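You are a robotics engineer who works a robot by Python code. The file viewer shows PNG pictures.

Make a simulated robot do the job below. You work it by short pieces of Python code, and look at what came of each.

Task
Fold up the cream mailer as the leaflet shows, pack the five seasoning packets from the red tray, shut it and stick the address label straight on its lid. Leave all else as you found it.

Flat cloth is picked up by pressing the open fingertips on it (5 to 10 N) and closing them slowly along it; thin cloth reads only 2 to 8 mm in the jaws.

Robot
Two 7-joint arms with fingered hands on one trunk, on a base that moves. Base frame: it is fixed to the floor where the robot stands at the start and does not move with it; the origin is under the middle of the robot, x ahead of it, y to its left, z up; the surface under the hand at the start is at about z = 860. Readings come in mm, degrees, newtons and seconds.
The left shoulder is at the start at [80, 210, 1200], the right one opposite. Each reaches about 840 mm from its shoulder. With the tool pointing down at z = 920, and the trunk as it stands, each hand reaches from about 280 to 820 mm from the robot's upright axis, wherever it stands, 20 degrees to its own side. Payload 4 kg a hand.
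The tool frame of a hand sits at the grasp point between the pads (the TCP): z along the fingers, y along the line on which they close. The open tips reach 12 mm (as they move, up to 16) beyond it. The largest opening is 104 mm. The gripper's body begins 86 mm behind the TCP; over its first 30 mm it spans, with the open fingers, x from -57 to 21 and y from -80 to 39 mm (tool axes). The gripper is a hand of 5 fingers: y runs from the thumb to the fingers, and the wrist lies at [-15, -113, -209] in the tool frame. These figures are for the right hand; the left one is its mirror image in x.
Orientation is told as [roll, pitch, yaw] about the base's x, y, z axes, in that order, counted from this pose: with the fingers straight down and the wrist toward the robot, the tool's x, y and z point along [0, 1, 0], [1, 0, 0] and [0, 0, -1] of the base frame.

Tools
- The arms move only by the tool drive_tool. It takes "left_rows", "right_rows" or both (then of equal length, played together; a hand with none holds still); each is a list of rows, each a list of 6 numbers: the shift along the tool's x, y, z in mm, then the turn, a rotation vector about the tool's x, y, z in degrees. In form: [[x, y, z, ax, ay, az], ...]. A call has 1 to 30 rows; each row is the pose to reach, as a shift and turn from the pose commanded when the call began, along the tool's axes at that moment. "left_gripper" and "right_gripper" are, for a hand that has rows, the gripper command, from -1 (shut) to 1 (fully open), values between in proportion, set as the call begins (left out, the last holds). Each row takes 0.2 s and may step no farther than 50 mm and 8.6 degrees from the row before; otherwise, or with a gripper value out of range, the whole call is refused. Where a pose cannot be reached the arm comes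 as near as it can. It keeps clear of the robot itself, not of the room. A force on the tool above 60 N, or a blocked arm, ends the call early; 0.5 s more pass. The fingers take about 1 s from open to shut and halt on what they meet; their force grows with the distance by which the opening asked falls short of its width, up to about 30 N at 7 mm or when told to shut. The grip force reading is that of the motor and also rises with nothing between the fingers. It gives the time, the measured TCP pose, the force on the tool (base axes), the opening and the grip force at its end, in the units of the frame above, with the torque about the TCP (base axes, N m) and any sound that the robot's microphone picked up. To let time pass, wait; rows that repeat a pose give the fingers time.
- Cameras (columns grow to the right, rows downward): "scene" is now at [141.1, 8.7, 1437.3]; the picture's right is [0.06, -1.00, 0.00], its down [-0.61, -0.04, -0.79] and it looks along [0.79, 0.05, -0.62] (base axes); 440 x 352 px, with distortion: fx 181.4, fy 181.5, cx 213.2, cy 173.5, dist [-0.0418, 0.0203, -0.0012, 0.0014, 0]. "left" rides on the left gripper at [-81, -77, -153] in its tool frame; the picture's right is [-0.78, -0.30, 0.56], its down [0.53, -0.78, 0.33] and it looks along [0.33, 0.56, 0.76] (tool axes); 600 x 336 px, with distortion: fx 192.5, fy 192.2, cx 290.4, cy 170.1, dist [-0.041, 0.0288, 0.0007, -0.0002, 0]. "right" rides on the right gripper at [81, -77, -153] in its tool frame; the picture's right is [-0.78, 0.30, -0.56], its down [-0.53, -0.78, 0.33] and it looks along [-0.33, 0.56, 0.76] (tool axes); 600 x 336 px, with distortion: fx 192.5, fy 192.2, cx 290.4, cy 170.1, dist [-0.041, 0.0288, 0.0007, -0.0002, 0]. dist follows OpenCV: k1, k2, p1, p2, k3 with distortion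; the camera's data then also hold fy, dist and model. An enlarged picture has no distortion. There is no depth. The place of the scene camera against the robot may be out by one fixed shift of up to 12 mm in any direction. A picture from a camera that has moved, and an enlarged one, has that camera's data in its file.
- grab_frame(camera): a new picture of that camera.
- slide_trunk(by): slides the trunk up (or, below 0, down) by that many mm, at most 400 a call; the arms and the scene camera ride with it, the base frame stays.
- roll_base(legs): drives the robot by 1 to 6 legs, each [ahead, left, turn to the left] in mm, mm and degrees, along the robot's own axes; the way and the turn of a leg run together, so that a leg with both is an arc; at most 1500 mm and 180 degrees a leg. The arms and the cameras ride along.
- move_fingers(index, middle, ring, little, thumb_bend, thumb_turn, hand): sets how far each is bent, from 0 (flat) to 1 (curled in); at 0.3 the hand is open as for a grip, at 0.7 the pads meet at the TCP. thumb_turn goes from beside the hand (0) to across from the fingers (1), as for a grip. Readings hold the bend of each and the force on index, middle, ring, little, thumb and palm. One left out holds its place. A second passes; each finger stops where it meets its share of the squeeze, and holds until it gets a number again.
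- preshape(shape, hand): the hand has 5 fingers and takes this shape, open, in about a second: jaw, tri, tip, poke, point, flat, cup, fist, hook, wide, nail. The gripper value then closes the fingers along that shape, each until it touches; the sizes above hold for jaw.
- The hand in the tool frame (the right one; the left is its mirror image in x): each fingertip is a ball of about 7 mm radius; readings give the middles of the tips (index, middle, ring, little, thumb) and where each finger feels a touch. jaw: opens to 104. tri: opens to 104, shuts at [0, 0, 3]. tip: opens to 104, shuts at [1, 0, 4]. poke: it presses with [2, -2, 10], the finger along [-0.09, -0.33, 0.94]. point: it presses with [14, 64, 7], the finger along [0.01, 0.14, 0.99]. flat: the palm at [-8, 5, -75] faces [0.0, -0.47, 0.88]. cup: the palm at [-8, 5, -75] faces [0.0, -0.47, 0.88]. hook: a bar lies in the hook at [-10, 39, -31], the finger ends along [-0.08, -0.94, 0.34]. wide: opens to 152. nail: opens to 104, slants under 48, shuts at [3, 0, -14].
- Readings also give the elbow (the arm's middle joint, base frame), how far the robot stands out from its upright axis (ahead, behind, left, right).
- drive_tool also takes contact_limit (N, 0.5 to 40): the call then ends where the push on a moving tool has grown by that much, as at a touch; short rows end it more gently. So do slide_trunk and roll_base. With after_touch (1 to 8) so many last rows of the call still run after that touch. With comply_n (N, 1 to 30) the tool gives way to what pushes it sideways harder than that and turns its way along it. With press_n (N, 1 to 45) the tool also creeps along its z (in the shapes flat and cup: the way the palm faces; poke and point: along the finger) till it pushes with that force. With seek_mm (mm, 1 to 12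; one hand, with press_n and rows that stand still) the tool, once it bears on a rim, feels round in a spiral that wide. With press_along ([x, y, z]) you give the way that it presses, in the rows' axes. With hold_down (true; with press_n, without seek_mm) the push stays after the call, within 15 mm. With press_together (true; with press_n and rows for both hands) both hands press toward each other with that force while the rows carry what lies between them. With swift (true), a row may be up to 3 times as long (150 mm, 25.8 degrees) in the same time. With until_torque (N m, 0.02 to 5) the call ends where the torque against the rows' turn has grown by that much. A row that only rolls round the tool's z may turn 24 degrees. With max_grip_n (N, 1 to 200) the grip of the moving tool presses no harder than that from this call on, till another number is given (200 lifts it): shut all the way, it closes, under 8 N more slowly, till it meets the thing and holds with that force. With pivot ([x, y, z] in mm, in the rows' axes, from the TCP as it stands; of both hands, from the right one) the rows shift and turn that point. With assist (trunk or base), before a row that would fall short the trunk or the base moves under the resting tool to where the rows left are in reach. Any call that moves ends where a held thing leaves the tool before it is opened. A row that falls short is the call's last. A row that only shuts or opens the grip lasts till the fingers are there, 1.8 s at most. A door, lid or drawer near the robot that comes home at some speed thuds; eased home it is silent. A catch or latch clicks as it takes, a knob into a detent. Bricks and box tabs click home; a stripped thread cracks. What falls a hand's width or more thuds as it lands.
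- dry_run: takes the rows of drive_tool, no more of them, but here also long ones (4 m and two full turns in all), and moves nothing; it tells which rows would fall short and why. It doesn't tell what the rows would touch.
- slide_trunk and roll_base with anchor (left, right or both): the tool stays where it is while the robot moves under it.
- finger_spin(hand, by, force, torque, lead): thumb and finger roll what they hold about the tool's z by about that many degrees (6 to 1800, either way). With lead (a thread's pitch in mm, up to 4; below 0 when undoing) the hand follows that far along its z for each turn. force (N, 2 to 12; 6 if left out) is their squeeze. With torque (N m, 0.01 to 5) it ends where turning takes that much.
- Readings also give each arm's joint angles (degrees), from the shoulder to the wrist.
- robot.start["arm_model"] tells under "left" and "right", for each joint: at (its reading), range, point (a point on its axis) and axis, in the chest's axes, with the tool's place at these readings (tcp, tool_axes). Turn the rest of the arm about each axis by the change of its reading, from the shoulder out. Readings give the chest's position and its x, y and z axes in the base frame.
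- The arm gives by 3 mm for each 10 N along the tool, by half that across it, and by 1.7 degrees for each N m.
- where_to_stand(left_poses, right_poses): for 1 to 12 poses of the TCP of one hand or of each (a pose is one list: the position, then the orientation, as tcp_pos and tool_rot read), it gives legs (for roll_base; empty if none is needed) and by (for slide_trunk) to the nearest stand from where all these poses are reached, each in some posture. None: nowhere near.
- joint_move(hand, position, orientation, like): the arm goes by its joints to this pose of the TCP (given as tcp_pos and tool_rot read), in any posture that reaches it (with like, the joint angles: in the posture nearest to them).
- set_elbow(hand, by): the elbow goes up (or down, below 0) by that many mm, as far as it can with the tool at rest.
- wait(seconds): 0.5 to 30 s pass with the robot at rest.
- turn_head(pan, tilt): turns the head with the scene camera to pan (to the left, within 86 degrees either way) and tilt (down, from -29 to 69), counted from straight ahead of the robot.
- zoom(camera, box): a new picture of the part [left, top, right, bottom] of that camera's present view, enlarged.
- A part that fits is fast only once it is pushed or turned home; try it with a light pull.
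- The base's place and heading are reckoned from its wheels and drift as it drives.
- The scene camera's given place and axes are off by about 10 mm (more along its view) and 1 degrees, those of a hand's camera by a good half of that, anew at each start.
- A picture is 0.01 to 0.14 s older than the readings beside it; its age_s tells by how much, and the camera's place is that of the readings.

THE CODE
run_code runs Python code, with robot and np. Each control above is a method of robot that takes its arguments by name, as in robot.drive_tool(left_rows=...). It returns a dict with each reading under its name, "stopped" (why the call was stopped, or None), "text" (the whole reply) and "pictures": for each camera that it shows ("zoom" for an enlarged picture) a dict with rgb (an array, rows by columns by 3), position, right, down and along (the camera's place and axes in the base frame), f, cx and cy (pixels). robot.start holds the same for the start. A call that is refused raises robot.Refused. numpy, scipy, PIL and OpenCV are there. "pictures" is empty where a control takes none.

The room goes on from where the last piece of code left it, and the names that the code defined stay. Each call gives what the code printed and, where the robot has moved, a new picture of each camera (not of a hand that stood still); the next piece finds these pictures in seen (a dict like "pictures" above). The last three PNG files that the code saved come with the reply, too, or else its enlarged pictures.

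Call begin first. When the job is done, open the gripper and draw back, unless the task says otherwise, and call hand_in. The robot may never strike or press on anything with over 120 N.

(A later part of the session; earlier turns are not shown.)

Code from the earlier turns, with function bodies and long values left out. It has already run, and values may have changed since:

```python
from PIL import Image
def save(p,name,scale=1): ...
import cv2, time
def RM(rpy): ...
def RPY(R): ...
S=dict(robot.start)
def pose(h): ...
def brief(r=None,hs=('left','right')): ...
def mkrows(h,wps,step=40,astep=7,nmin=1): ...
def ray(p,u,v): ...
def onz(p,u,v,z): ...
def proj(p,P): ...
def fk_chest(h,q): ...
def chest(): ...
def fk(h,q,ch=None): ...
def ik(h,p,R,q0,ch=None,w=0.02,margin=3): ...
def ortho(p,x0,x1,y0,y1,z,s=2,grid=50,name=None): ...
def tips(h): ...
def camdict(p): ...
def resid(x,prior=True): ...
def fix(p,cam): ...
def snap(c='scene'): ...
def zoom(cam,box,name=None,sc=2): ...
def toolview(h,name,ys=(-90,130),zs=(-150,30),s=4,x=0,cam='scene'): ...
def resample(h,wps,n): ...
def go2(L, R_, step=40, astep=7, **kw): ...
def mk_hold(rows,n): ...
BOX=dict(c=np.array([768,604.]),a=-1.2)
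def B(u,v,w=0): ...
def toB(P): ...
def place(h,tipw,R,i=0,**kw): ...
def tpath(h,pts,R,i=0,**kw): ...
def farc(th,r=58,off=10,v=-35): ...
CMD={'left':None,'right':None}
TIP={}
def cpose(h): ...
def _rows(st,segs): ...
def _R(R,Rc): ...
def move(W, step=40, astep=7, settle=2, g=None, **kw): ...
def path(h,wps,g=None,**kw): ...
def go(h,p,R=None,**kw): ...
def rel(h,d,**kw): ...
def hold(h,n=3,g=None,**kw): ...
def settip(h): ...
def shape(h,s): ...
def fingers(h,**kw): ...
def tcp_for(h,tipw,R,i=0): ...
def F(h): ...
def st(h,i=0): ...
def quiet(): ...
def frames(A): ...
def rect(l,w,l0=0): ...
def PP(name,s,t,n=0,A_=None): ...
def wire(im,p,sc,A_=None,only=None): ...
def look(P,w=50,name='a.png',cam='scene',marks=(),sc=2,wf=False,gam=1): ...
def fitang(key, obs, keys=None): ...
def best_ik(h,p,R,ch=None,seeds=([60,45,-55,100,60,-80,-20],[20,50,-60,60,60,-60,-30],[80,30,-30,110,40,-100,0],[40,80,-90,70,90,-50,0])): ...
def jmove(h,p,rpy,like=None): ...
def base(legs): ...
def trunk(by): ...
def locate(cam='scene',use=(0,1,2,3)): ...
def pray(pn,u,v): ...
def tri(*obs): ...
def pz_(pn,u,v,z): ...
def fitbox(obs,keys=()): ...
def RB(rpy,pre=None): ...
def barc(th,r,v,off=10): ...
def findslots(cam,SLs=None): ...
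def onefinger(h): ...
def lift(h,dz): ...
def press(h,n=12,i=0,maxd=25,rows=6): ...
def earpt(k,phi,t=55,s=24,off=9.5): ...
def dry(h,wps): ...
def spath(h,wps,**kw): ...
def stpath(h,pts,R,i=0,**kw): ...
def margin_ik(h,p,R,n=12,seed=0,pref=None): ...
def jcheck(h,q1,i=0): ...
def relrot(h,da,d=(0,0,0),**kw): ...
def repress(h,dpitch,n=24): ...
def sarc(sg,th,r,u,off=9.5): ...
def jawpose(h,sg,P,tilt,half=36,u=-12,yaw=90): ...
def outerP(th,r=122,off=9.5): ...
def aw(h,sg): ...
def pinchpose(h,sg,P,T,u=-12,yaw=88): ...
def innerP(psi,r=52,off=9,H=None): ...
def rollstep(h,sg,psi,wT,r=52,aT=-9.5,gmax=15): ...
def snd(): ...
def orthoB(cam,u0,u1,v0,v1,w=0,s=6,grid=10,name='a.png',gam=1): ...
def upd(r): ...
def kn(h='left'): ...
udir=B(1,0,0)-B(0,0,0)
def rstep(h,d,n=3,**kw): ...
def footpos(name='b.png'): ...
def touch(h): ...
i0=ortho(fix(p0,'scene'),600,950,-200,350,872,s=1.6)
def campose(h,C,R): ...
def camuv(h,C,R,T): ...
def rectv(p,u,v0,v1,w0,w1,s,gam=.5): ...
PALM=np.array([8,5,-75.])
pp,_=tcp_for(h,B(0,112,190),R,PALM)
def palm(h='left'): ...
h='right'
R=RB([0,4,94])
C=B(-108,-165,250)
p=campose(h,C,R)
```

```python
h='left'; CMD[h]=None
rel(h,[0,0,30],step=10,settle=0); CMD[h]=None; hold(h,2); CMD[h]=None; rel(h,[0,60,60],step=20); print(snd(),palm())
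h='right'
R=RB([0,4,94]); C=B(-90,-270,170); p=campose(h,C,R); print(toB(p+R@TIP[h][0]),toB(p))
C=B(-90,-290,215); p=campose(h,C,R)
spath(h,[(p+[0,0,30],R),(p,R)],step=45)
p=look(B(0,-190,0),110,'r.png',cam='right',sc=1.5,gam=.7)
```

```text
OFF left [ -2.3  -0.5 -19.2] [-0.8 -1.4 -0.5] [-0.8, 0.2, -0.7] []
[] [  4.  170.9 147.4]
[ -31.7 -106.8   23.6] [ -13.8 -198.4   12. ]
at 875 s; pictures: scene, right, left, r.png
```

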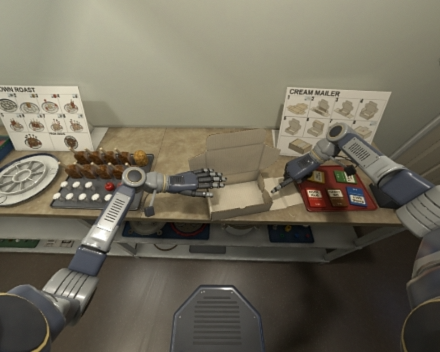

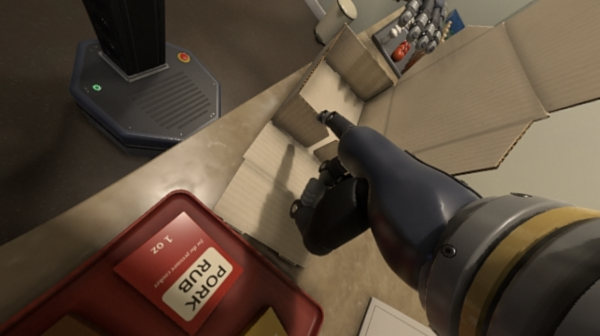

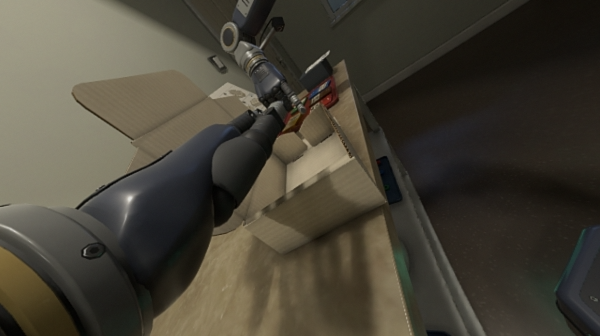

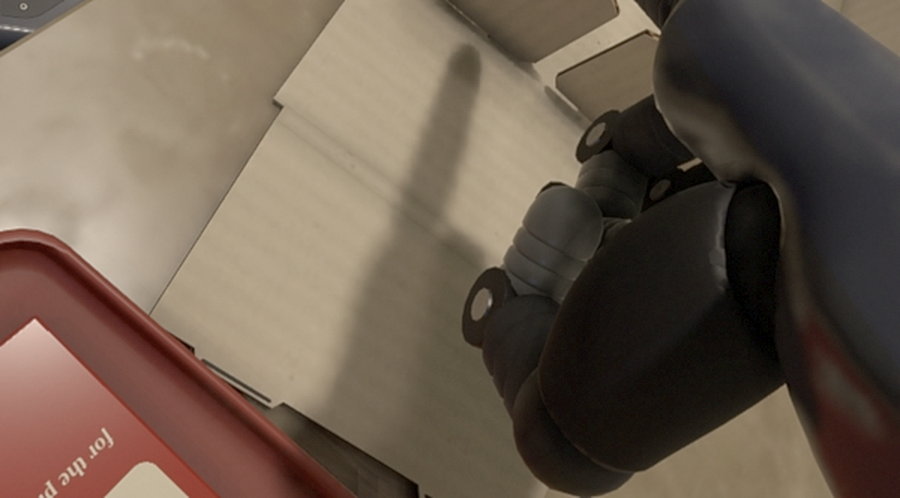

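```python
_=orthoB('right',-85,-15,-275,-180,0,s=9,grid=5,name='a.png',gam=.7)
_=orthoB('right',-85,-15,-200,-105,0,s=9,grid=5,name='b.png',gam=.7)
look(B(-40,-113,35),45,'r.png',cam='right',sc=1.5,gam=.6)
```

```text
at 875 s; pictures: a.png, b.png, r.png
```

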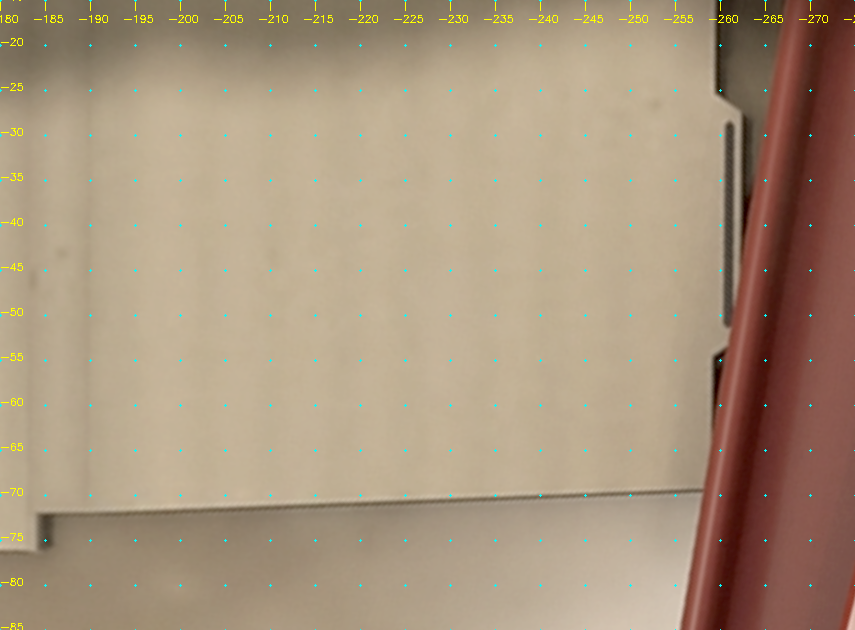

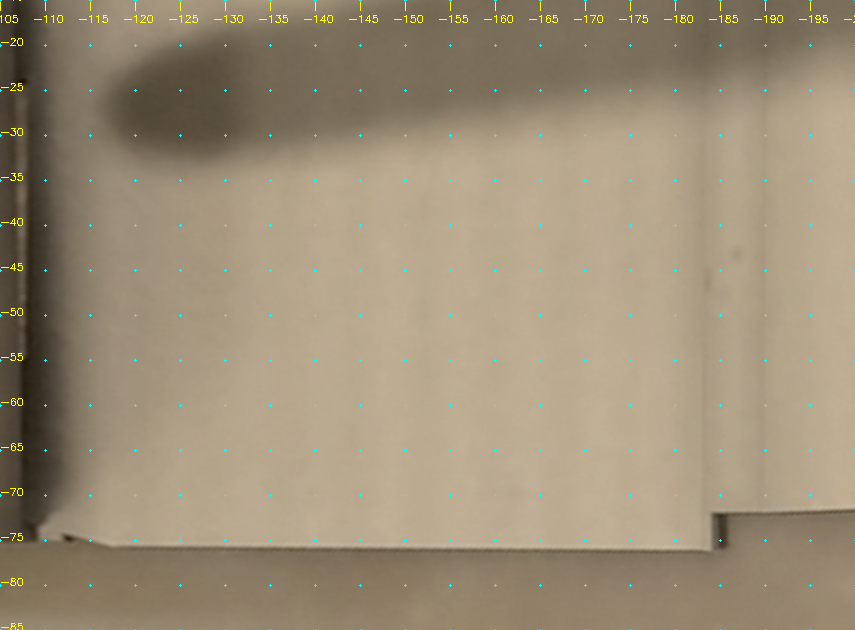

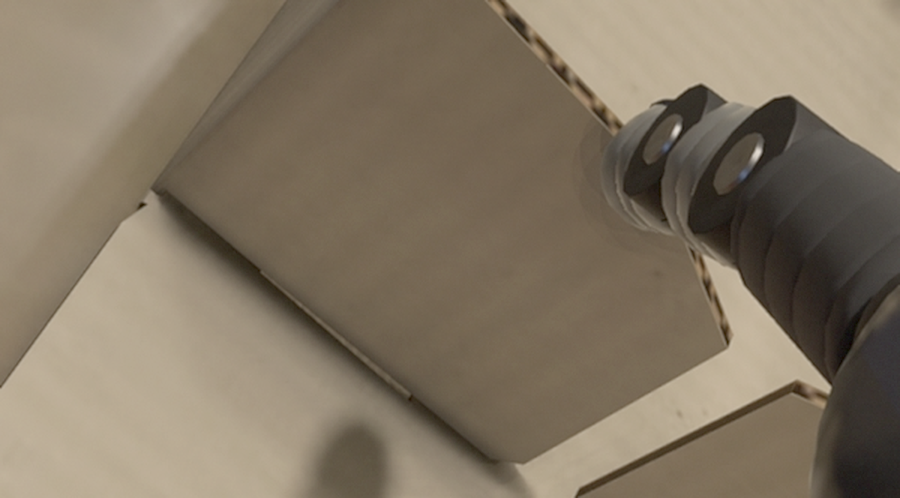

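```python
a=np.radians(BOX['a']); BOX['c']=np.array(BOX['c'],float)+2.7*np.array([-np.sin(a),np.cos(a)])
rel('right',[0,-20,70],step=20)
def rectu(p,v,u0,u1,w0,w1,s,gam=.6,grid=10):
    us=np.arange(u1,u0,-1/s); ws=np.arange(w1,w0,-1/s); W,U=np.meshgrid(ws,us,indexing='ij')
    o=B(0,v,0); eu=B(1,v,0)-o
    P=o+U.reshape(-1,1)*eu+W.reshape(-1,1)*np.array([0,0,1.])
    uv=proj(p,P).astype(np.float32)
    im=cv2.remap(np.ascontiguousarray(p['rgb']),uv[:,0].reshape(W.shape),uv[:,1].reshape(W.shape),cv2.INTER_CUBIC)
    im=(255*(im/255.)**gam).astype(np.uint8)
    for w in range(int(np.ceil(w0/grid))*grid,int(w1),grid):
        i=int((w1-w)*s); cv2.putText(im,str(w),(2,i-2),0,.4,(255,255,0),1)
        for u in range(int(np.ceil(u0/grid))*grid,int(u1),grid): cv2.circle(im,(int((u1-u)*s),i),1,(0,255,255),-1)
    for u in range(int(np.ceil(u0/grid))*grid,int(u1),grid):
        j=int((u1-u)*s); cv2.putText(im,str(u),(j-8,12),0,.35,(255,255,0),1)
    return im
p=look(B(0,-111,35),75,'l.png',cam='left',sc=1.5,gam=.6)
save(rectu(p,-111.5,-90,95,-10,85,5),'c.png')
p=look(B(0,-111,35),30,'a.png',sc=1.5,gam=.6)
save(rectu(p,-111.5,-90,95,-10,85,5),'d.png')
```

```text
at 876 s; pictures: scene, right, c.png, a.png, d.png
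```

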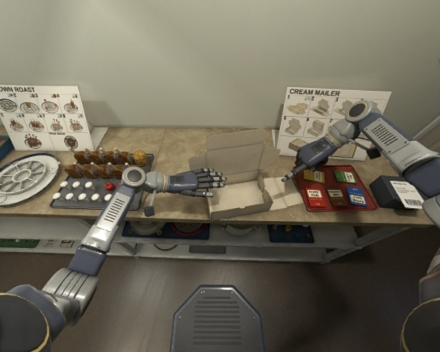

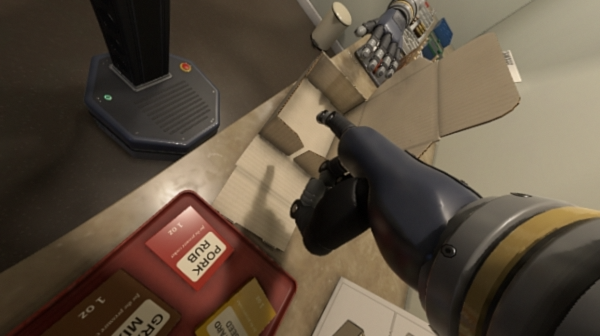

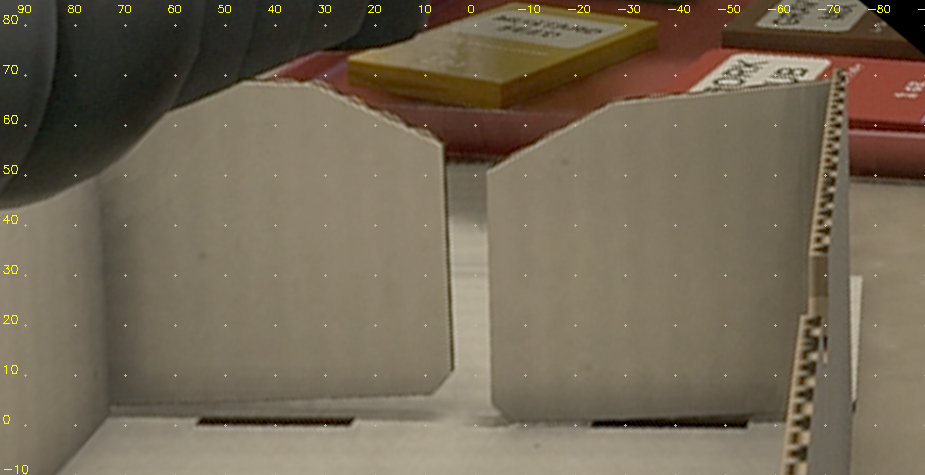

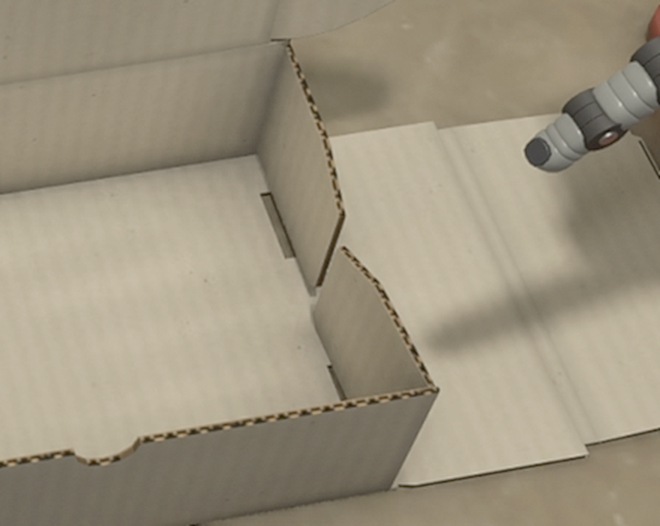

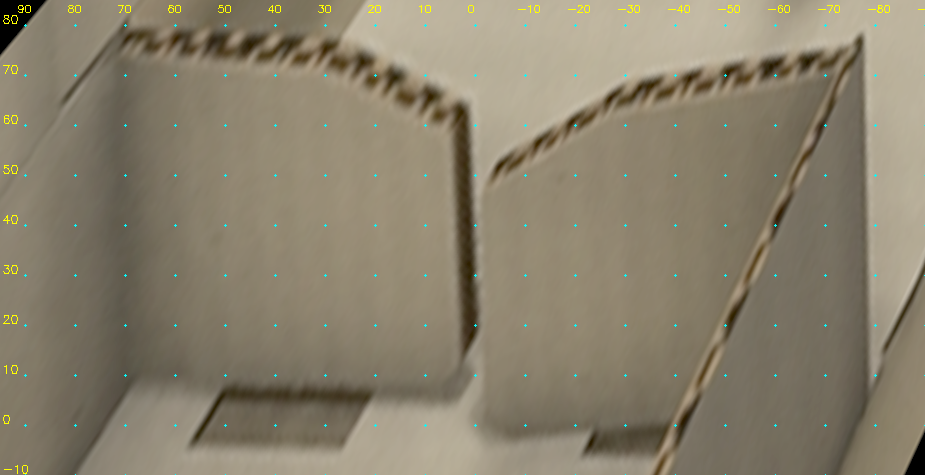

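```python
h='right'
rel(h,[-20,-20,40],step=20)
shape(h,'jaw'); hold(h,6,g=-0.4); settip(h); print(TIP[h])
R=RB([-28,-8,88])
w1=(B(-10,-113,110),R); w2=(B(16,-113,42),R)
spath(h,[w1],step=25)
look(B(20,-113,60),35,'a.png',sc=1.5,gam=.7)
print(toB(tips(h)))
```

```text
[[  6.1  23.5   4. ]
 [-10.4  22.9   3.8]
 [-26.9  23.1   0.7]
 [-42.1  24.8 -11.9]
 [  0.1 -22.1   2.5]]
[[ -12.4  -90.6  107.9]
 [   2.   -92.9  115.6]
 [  15.   -94.7  126. ]
 [  22.5  -95.9  144.3]
 [  -9.5 -136.5  105.4]]
at 883 s; pictures: scene, right, a.png
```

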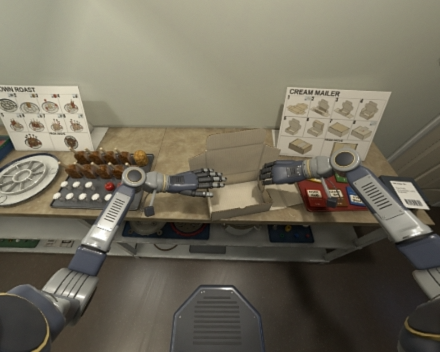

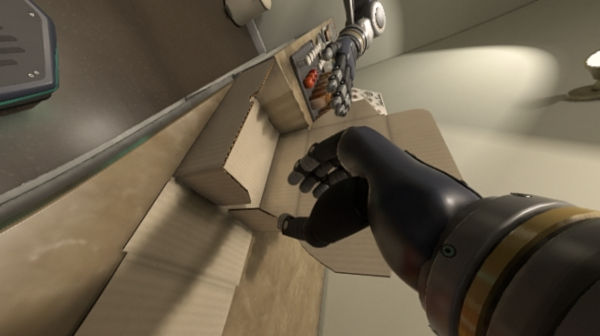

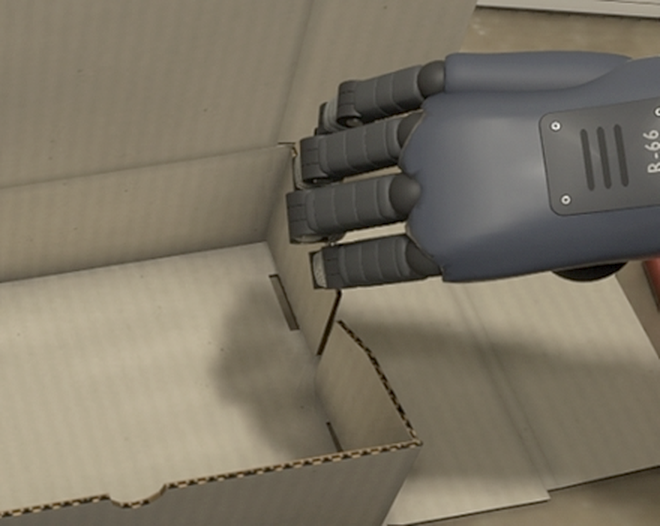

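```python
h='right'
pl0=look(B(80,0,215),45,'b.png',sc=1)
spath(h,[(B(18,-113,38),R)],step=10)
hold(h,10,g=-1,max_grip_n=20); print(toB(tips(h)),F(h),S[h+'_finger forces'])
rel(h,-udir*2+np.array([0,0,-3.]),step=1); print(toB(pose(h)[0]),F(h))
rel(h,-udir*1+np.array([0,0,-2.]),step=1); print(toB(pose(h)[0]),F(h))
rel(h,np.array([0,0,-1.5]),step=1); print(toB(pose(h)[0]),F(h))
p=look(B(0,-111,35),75,'l.png',cam='left',sc=1.5,gam=.6)
save(rectu(p,-111.5,-90,95,-10,85,5),'c.png')
look(B(40,0,100),60,'a.png',wf=True)
```

```text
[[  14.6 -105.    32.4]
 [  29.5 -109.3   41. ]
 [  42.5 -111.3   50. ]
 [  49.6 -114.5   68.9]
 [  17.8 -119.    33.9]] [0.1 0.  0.2] [9.4, 4.6, 0.7, 1.0, 15.4, 0.0]
[  14.9 -112.7   35.3] [0.5 0.5 1.6]
[  13.  -110.8   34. ] [0.4 0.3 1.7]
[  15.  -115.4   34. ] [ 0.9 -0.3  4.1]
at 893 s; pictures: scene, right, l.png, c.png, a.png
```

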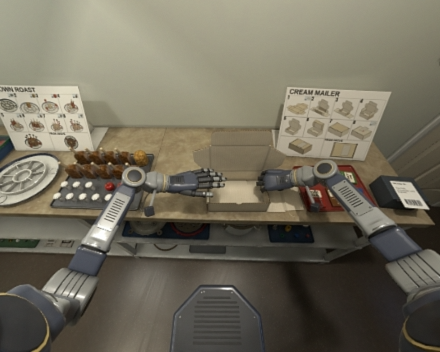

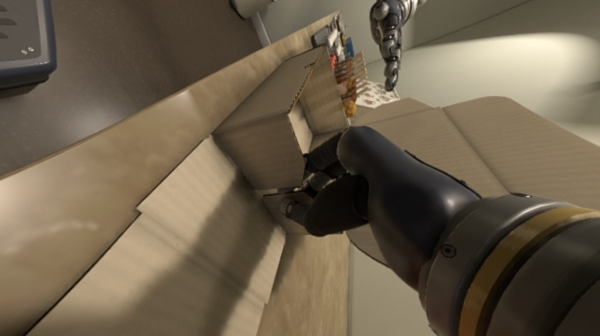

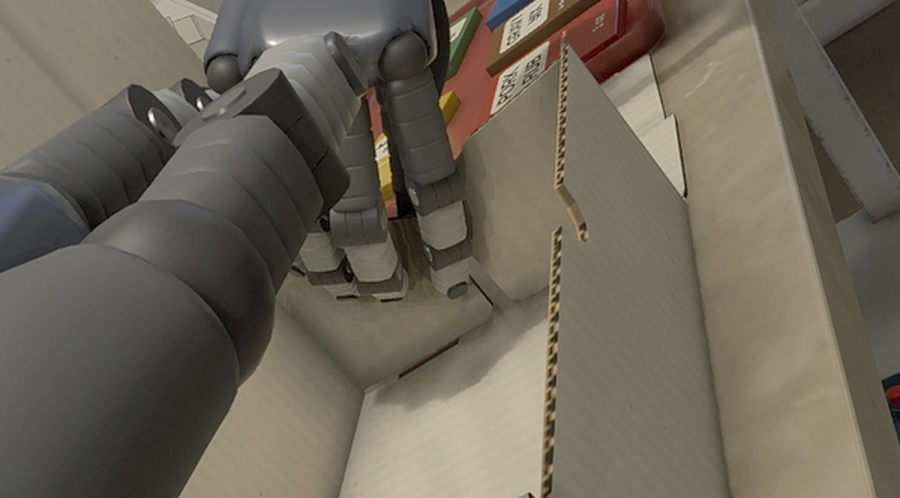

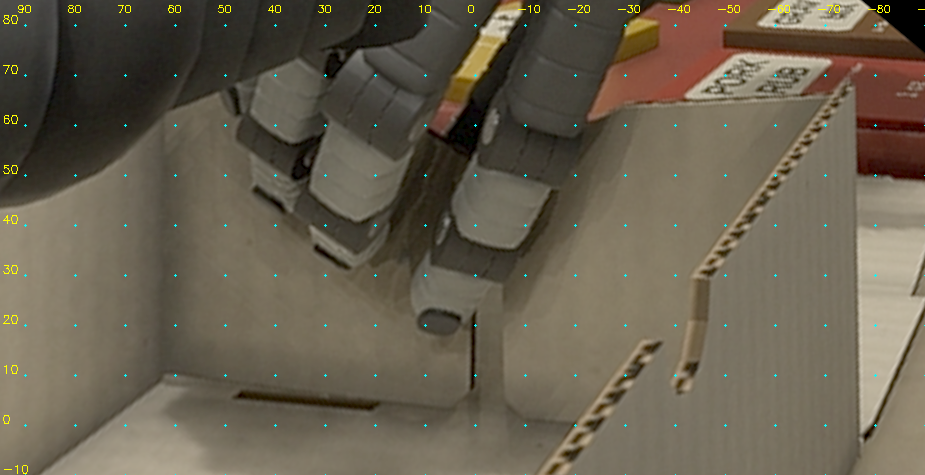

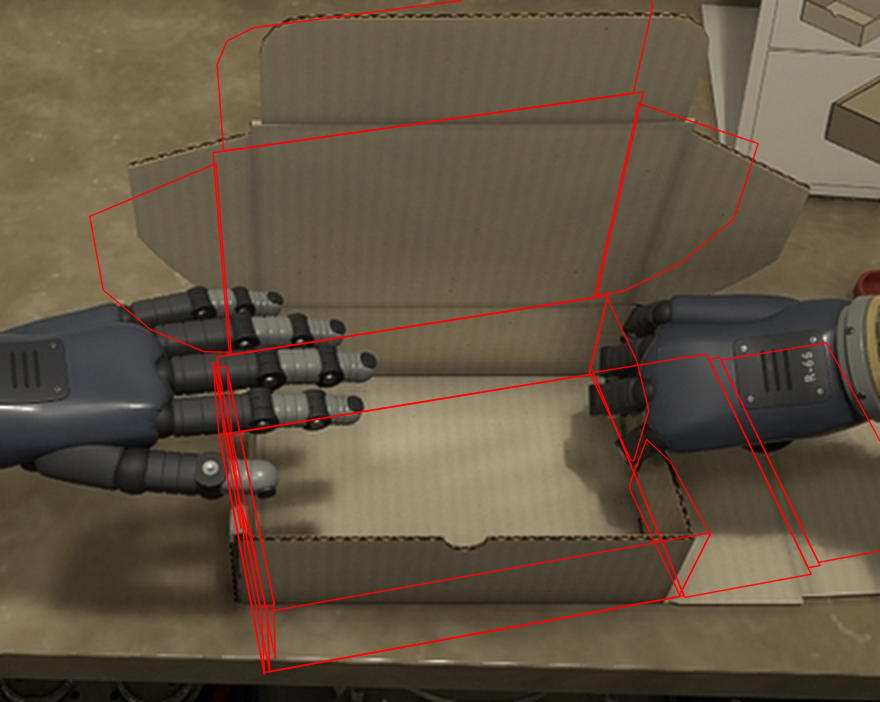

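```python
BOX['c']=np.array([715.,500.]); BOX['a']=0
fitbox([('a','front',71,113,238,536),('a','front',71,-114.5,694,540),('a','sR',0,-75,668,601),('a','sR',72,-75,802,603),('a','lid',147,106,254,123),('a','lid',147,-106,692,120)],['front','back'])
i1=ortho(snap('scene'),600,950,-200,350,872,s=1.6)
save(np.vstack([i0,i1]),'c.png')
look(B(0,0,40),60,'a.png',wf=True)
```

```text
BOX [711.3 506.1] 0.16 {'front': 90.1, 'back': 90.6} res [ 1.1  1.5  0.5 -1.6 -1.3  1.1 -1.4 -0.5 -2.9 -1.5  3.6  0.5]
at 893 s; pictures: c.png, a.png
```

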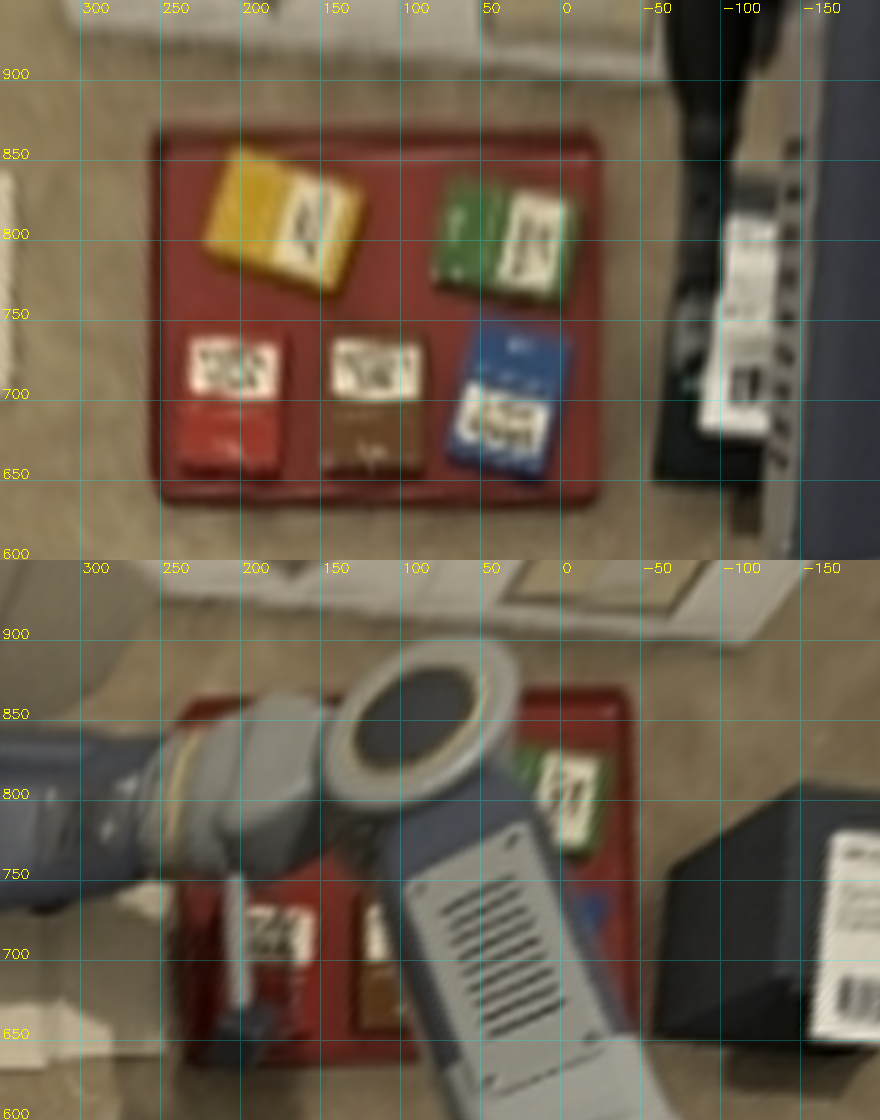

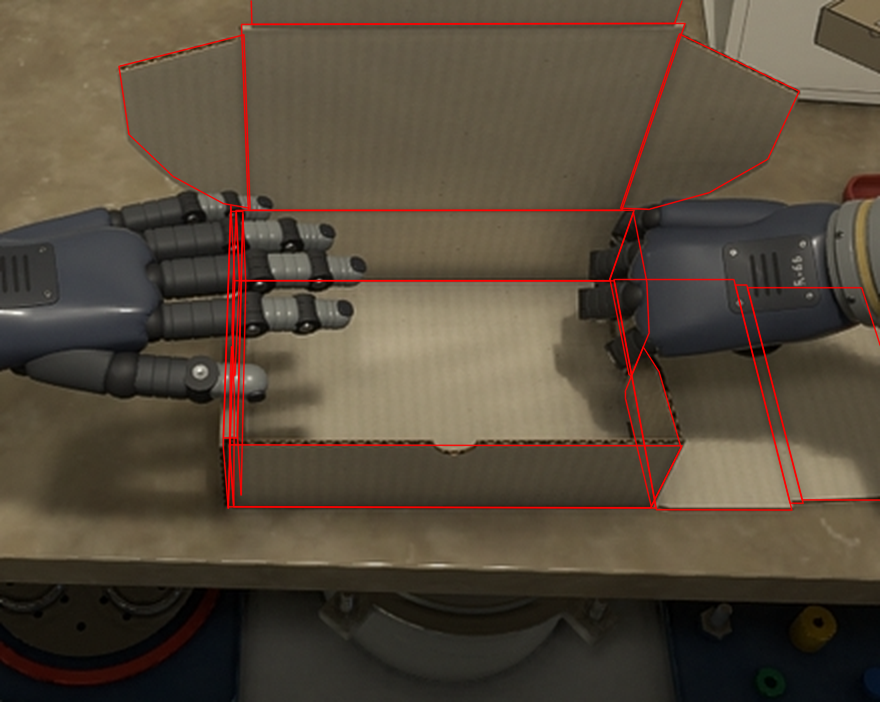

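```python
h='left'; R=RB([0,-28,-90])
stpath(h,[B(-14,112,140),B(-14,112,92)],R,i=PALM,step=15)
rel(h,[0,0,-25],step=2,contact_limit=2.5,settle=0)
print(palm(),F(h),S[h+'_finger forces'],touch(h))
for n in (12,25,40):
    r=hold(h,4,press_n=n,press_along=[float(v) for v in pose(h)[1].T@[0,0,-1.]])
    print(n,palm(),F(h),S[h+'_finger forces'],snd(),touch(h),F('right'))
look(B(-40,108,0),14,'t.png',cam='right',sc=1.5,gam=.6)
look(B(-60,112,50),12,'a.png',sc=1.5,gam=.7)
```

```text
[-13.8 112.2  82.4] [-0.8 -1.1  2.2] [0.0, 0.0, 0.0, 0.0, 1.3, 0.0] [None, None, None, None, [-45.8, 112.2, 72.4]]
12 [-12.9 112.   80.1] [-0.8  0.2  7.8] [0.0, 0.1, 0.0, 0.0, 11.3, 0.0] [] [None, None, None, None, [-42.8, 111.7, 72.7]] [ 0.3 -0.4  0.5]
25 [-14.5 112.6  80.1] [-4.1  1.1 22.7] [0.1, 0.0, 0.0, 0.0, 26.3, 0.1] [] [None, None, None, None, [-42.1, 112.1, 73.8]] [ 1.6 -0.5  0.6]
40 [-13.1 112.   79.3] [-2.1  0.6 37. ] [0.1, 0.0, 0.1, 0.1, 38.3, 0.0] [] [None, None, None, None, [-42.5, 110.8, 73.4]] [ 0.8 -0.3  0. ]
at 901 s; pictures: scene, right, left, t.png, a.png
```

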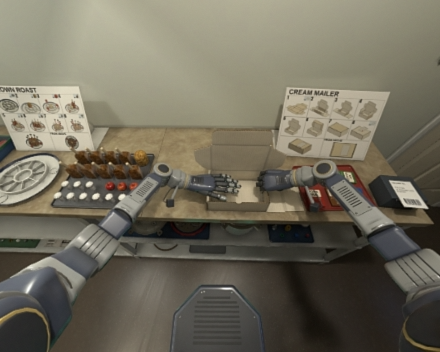

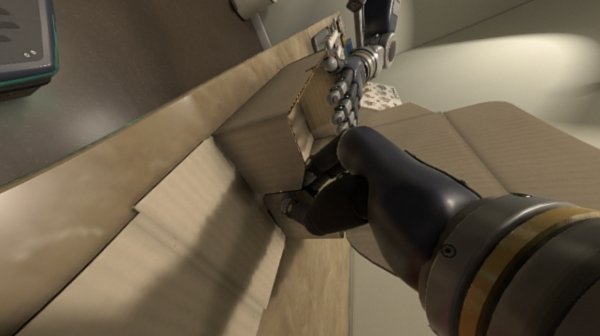

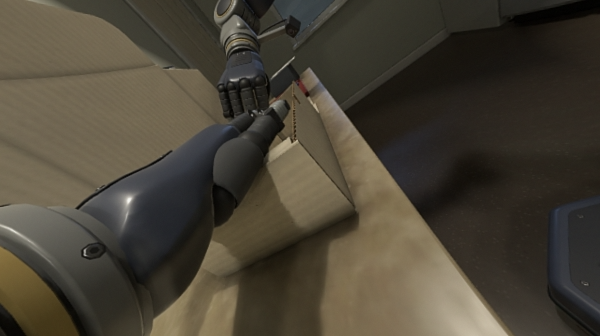

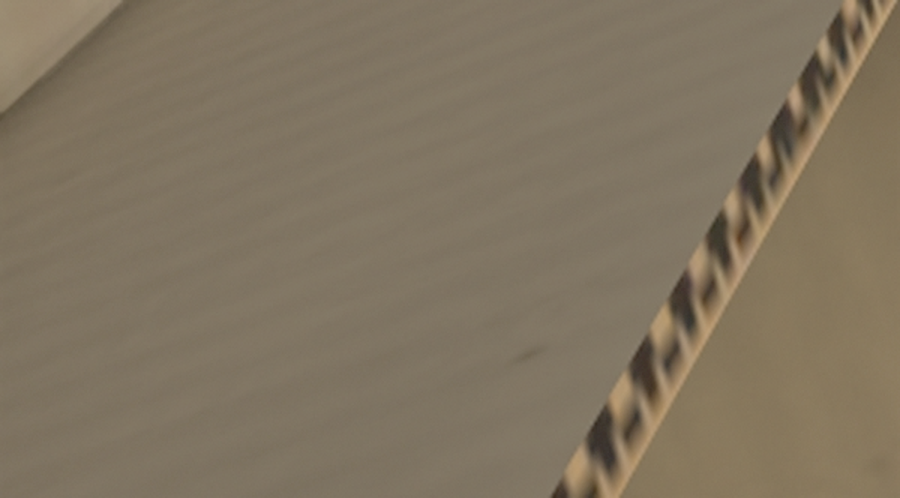

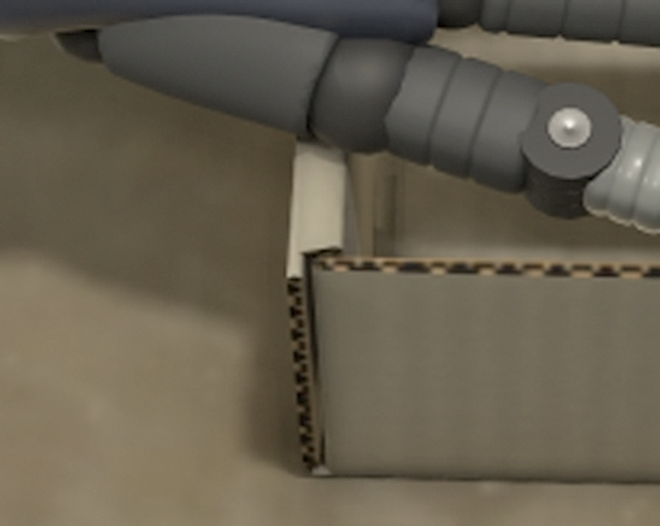

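```python
h='left'
upd(robot.wait(seconds=.5)); print(F(h))
r=hold(h,4,press_n=45,press_along=[float(v) for v in pose(h)[1].T@[0,0,-1.]]); print(palm(),F(h),snd())
for k in range(3):
    if F(h)[2]>51: break
    rstep(h,[0,0,-1.2]); print(palm(),F(h),S[h+'_finger forces'],snd(),S['stopped'])
look(B(-60,112,50),12,'a.png',sc=1.5,gam=.7)
rstep(h,[0,0,8],n=2); rstep(h,[0,0,10],n=2); rstep(h,[0,0,15],n=3); print(palm(),F(h),snd())
look(B(-60,112,50),12,'b.png',sc=1.5,gam=.7)
```

```text
[-0.7 -0.1 39.2]
[ -8.6 110.5  78.9] [-1.9  0.1 44. ] []
[-12.3 112.5  79. ] [-1.3 -0.1 45.3] [0.1, 0.0, 0.1, 0.0, 45.1, 0.1] [] None
[ -9.5 111.3  79.3] [ 0.3  0.1 48.7] [0.1, 0.1, 0.0, 0.0, 48.3, 0.0] [] None
[-10.1 111.6  79.3] [-2.2  1.8 51.3] [0.1, 0.0, 0.0, 0.1, 51.7, 0.1] [] None
[-14.3 111.7  85.3] [-0.5  0.1  0.1] []
at 909 s; pictures: scene, left, a.png, b.png
```

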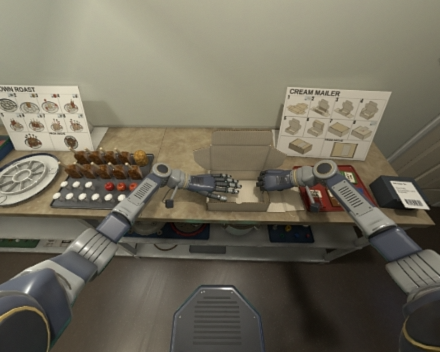

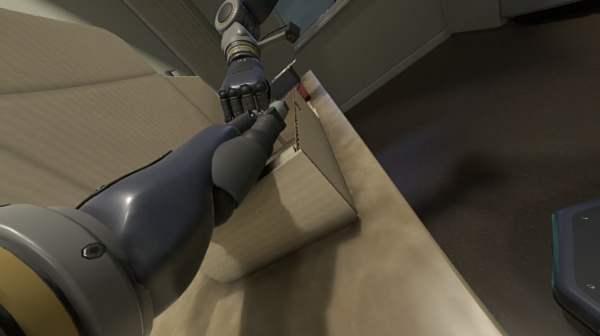

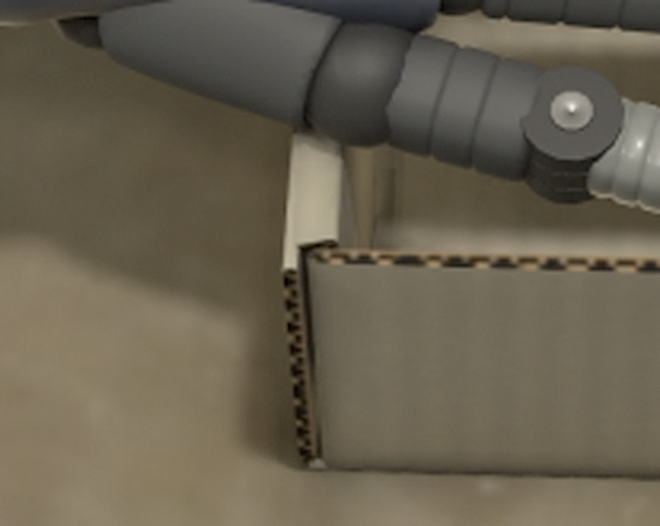

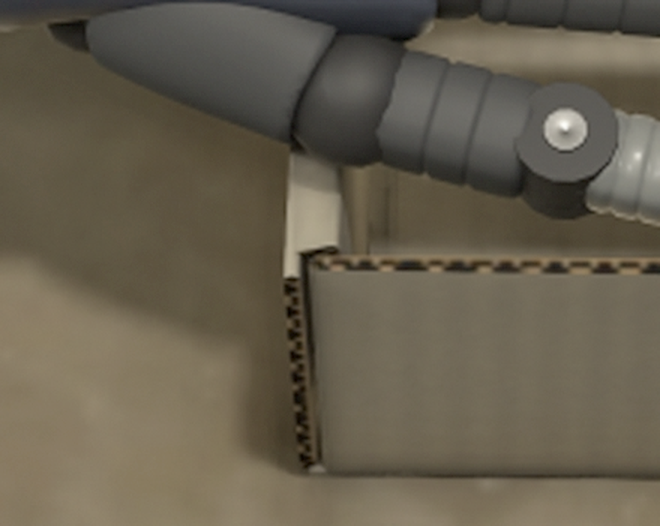

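```python
h='left'; CMD[h]=None
rel(h,[0,30,30],step=20); rel(h,[0,0,60],step=25); print(palm())
h='right'; CMD[h]=None
hold(h,8,g=-0.4,max_grip_n=200); print(toB(tips(h)),F(h))
p,R=cpose(h); spath(h,[(p-R[:,2]*60+[0,0,40],None)],step=15)
spath(h,[(B(-40,-190,150),RB([0,-8,75]))],step=30)
h='left'; shape(h,'jaw'); hold(h,6,g=-0.4); settip(h); print(toB(tips(h)))
look(B(0,0,40),60,'a.png',wf=True)
```

```text
[-14.8 143.1 176.7]
[[   9.1  -82.7   30.4]
 [  23.5  -81.3   37.5]
 [  37.6  -80.7   49.6]
 [  45.1  -80.3   67.2]
 [  21.  -128.7   26.2]] [0.1 0.1 0.3]
[[-28.3  89.3 114.1]
 [-10.7  88.4 114.1]
 [  5.2  89.9 118.5]
 [ 19.8  92.3 129.6]
 [-22.9 130.5  93.1]]
at 921 s; pictures: scene, right, left, a.png
```

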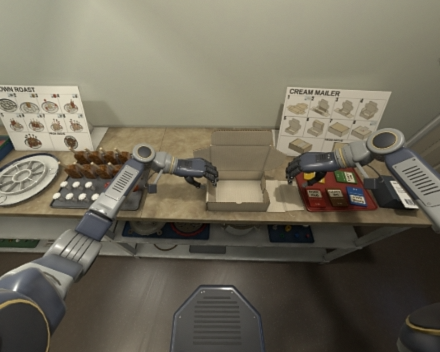

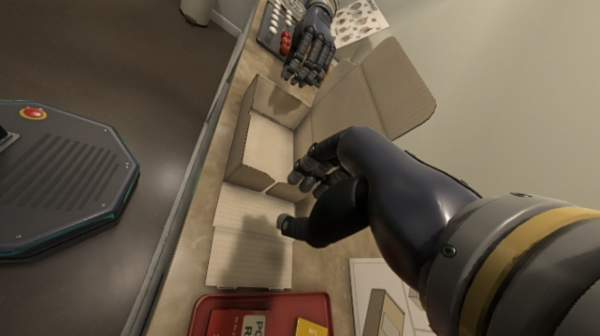

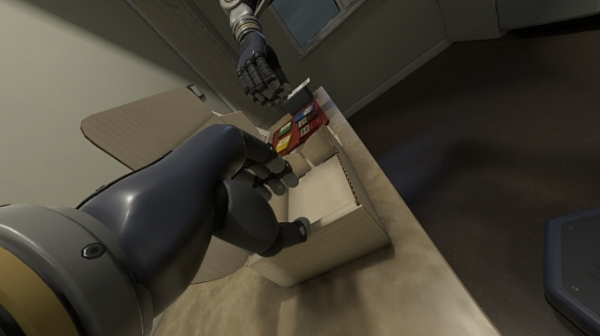

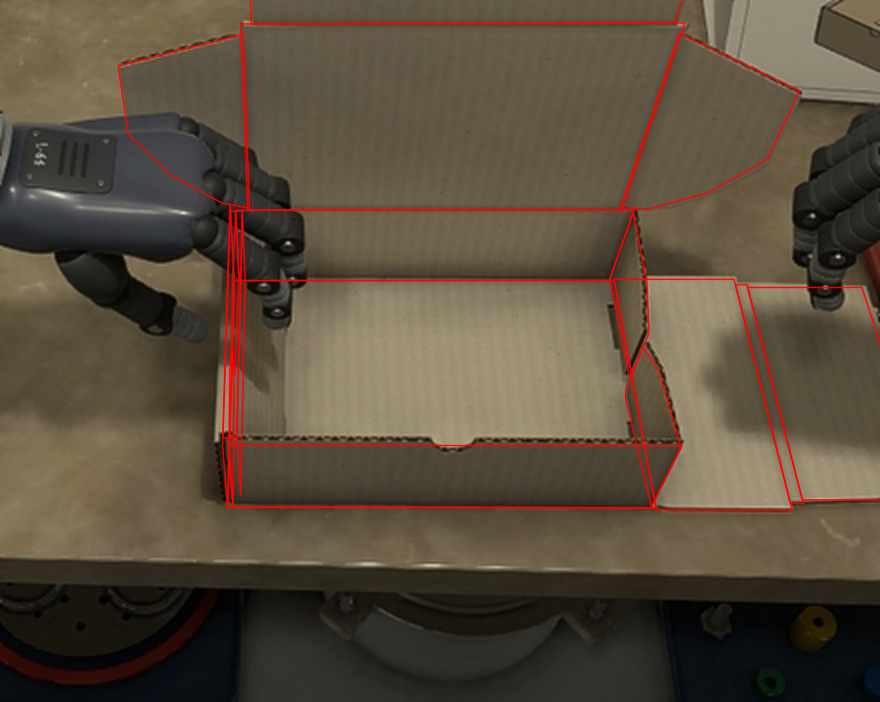

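```python
look(B(0,100,10),60,'r.png',cam='right',sc=1.5,gam=.6)
h='left'
T=B(-72,113,70); C=B(-195,112,92); R=RB([30,-58,-31]); p=campose(h,C,R); print(toB(p),camuv(h,C,R,T))
spath(h,[(cpose(h)[0]+[-10,70,40],None),(p+[0,20,40],R),(p,R)],g=-0.6)
print(S[h+'_joint angles'],F(h))
p=look(T,45,'l.png',cam='left',sc=1,gam=.6)
save(rectv(p,-71,95,128,55,82,25,gam=.6),'c.png')
look(B(0,100,30),25,'a.png',sc=1.5,gam=.7)
```

```text
[-17.6 176.5 108.5] (np.float64(377.5817619803964), np.float64(192.65878004778457), np.float64(113.06457270747424))
[82.4, -45.2, -42.3, 90.0, 97.1, -53.7, -155.2] [-0.3 -0.3 -0.1]
at 926 s; pictures: scene, left, l.png, c.png, a.png
```

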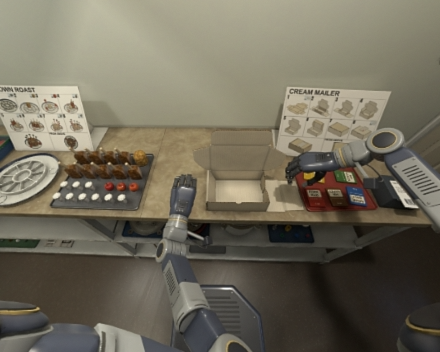

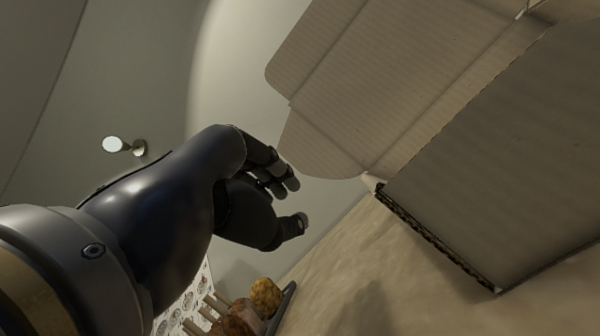

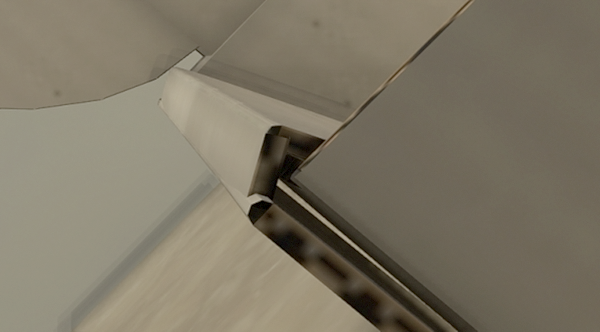

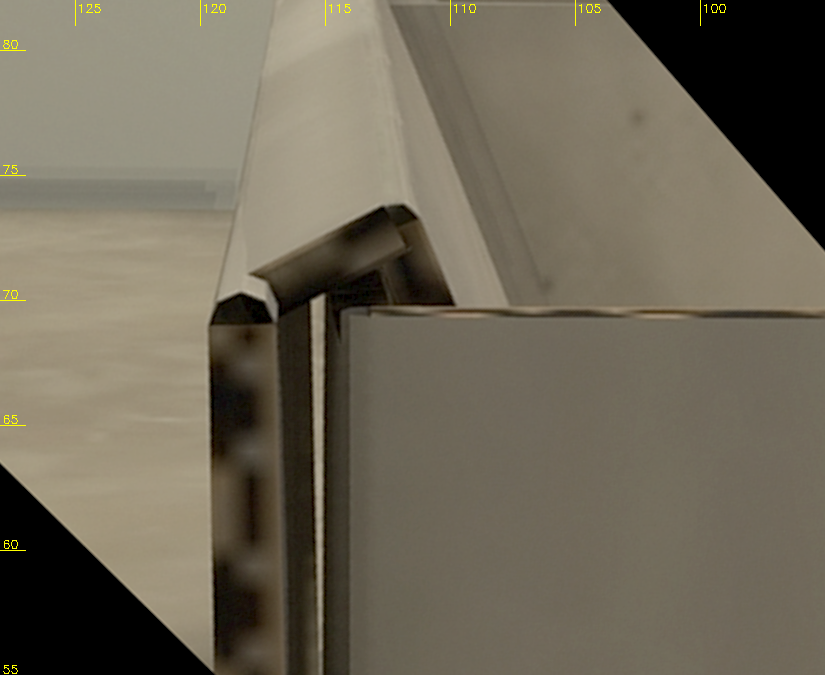

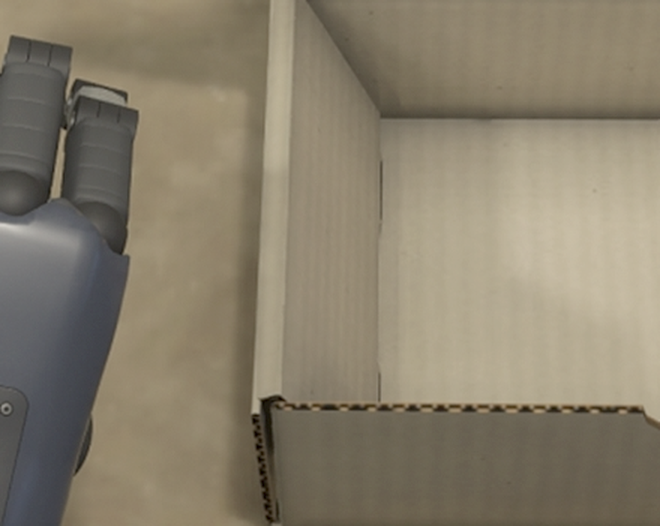

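```python
h='left'
Rp=RB([0,0,-88.5])
spath(h,[(cpose(h)[0]+[0,20,50],None),(B(-2,150,150),RB([0,-20,-88.5])),(B(-2,113,110),Rp)],g=0.0)
print(S[h+'_joint angles'],toB(tips(h)))
spath(h,[(B(-2,113,24),Rp)],step=12)
hold(h,3,g=-0.1); print(toB(tips(h)),F(h))
h='right'; shape(h,'fist')
R=RB([0,4,94]); C=B(-100,-105,215); p=campose(h,C,R)
spath(h,[(p+[0,0,60],R),(p,R)],step=30)
look(B(-40,100,0),20,'t.png',cam='right',sc=1.5,gam=.6)
```

```text
[27.0, 58.1, -73.5, 69.8, 84.8, -70.0, -56.5] [[ -6.8  79.6 105.3]
 [ 10.3  80.3 104.9]
 [ 27.7  79.5 108.3]
 [ 42.1  77.5 120.6]
 [ -1.9 146.9 105.7]]
[[ -6.5  84.1  21.6]
 [ 10.7  84.9  21.4]
 [ 26.9  84.3  25.7]
 [ 42.9  82.9  37.6]
 [ -1.4 145.7  22.6]] [-0.2 -0.1 -0.3]
at 938 s; pictures: scene, right, left, t.png
```

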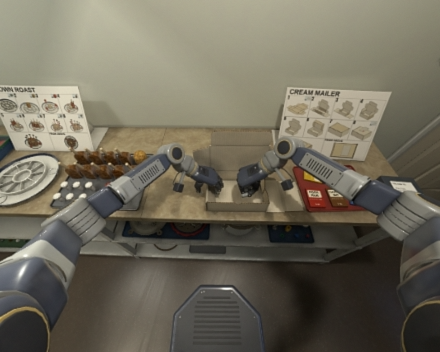

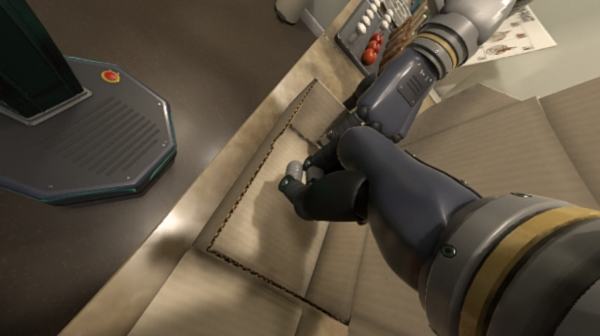

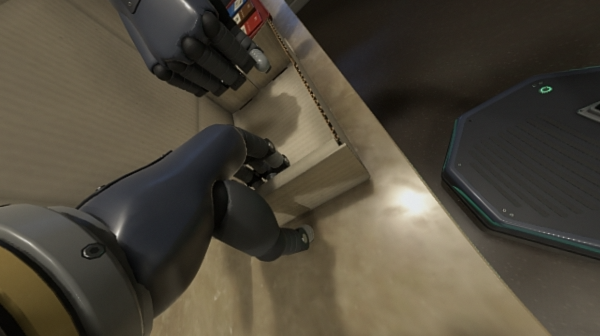

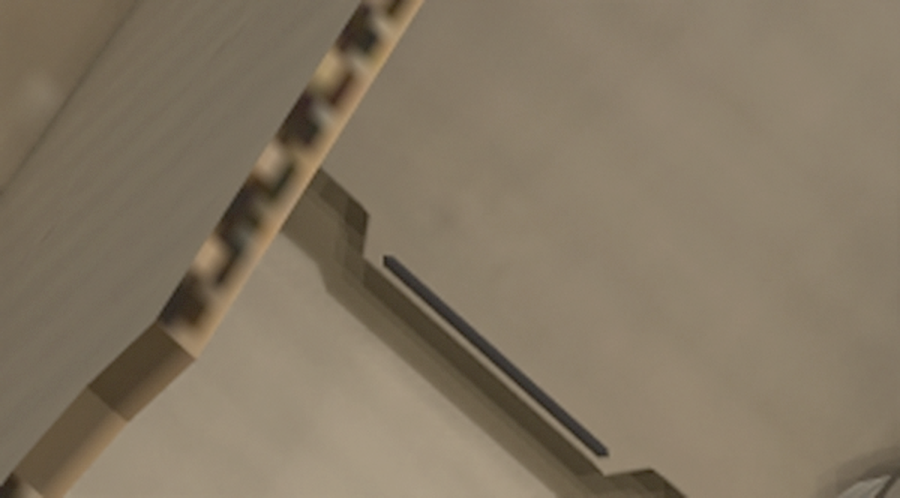

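```python
h='left'
def pstep(h,sg,vf,vt=123.5,w=24,u=-2,gmax=25,yaw=88.5):
    half=(vt-vf)/2; g=float(np.clip((half-33.5)/25.7,-1,1))
    path(h,[(B(u,sg*(vt+vf)/2,w),RB([0,0,-sg*yaw]))],g=g,step=4,max_grip_n=gmax,settle=3)
    t=toB(tips(h)); print(vf,round(g,2),t[[0,1,2,4],1],S[h+'_finger forces'],F(h),snd())
ims=[]
def crop(P,cam='right',w=14):
    look(P,w,'z.png',cam=cam,sc=.75,gam=.6); return np.array(Image.open('z.png'))[:,:,:3]
pstep(h,1,80)
for vf in (92,96,99,101,103,105):
    pstep(h,1,vf); ims.append(crop(B(-40,min(vf+8,108),0)))
save(np.vstack([np.hstack(ims[i:i+2]) for i in (0,2,4)]),'c.png')
```

```text
80 -0.46 [ 89.3  84.   89.9 115.2] [0.4, 0.1, 0.1, 0.0, 0.4, 0.1] [-0.   0.1  0.1] []
92 -0.69 [ 96.6  93.1  97.7 121.7] [0.0, 0.0, 0.5, 0.1, 0.5, 0.1] [-0.2 -0.   0.2] []
96 -0.77 [ 99.8  96.3 101.1 122.8] [0.4, 0.1, 0.3, 0.1, 0.6, 0.1] [-0.  -0.1 -0. ] []
99 -0.83 [100.3  99.2 101.4 121.9] [1.1, 0.0, 0.2, 0.0, 1.2, 0.1] [ 0.  -0.1 -0.2] []
101 -0.87 [103.  100.5 102.4 123.2] [1.6, 0.0, 0.6, 0.0, 1.5, 0.1] [-0.3 -0.5  1. ] []
103 -0.9 [103.5 102.1 102.4 124.2] [3.4, 0.9, 0.9, 0.1, 5.3, 0.0] [0.1 0.2 0.1] []
105 -0.94 [104.3 103.8 104.9 123. ] [7.9, 2.2, 1.6, 0.0, 11.3, 0.1] [-0.6 -0.1  1.2] []
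at 948 s; pictures: scene, left, z.png, c.png
```

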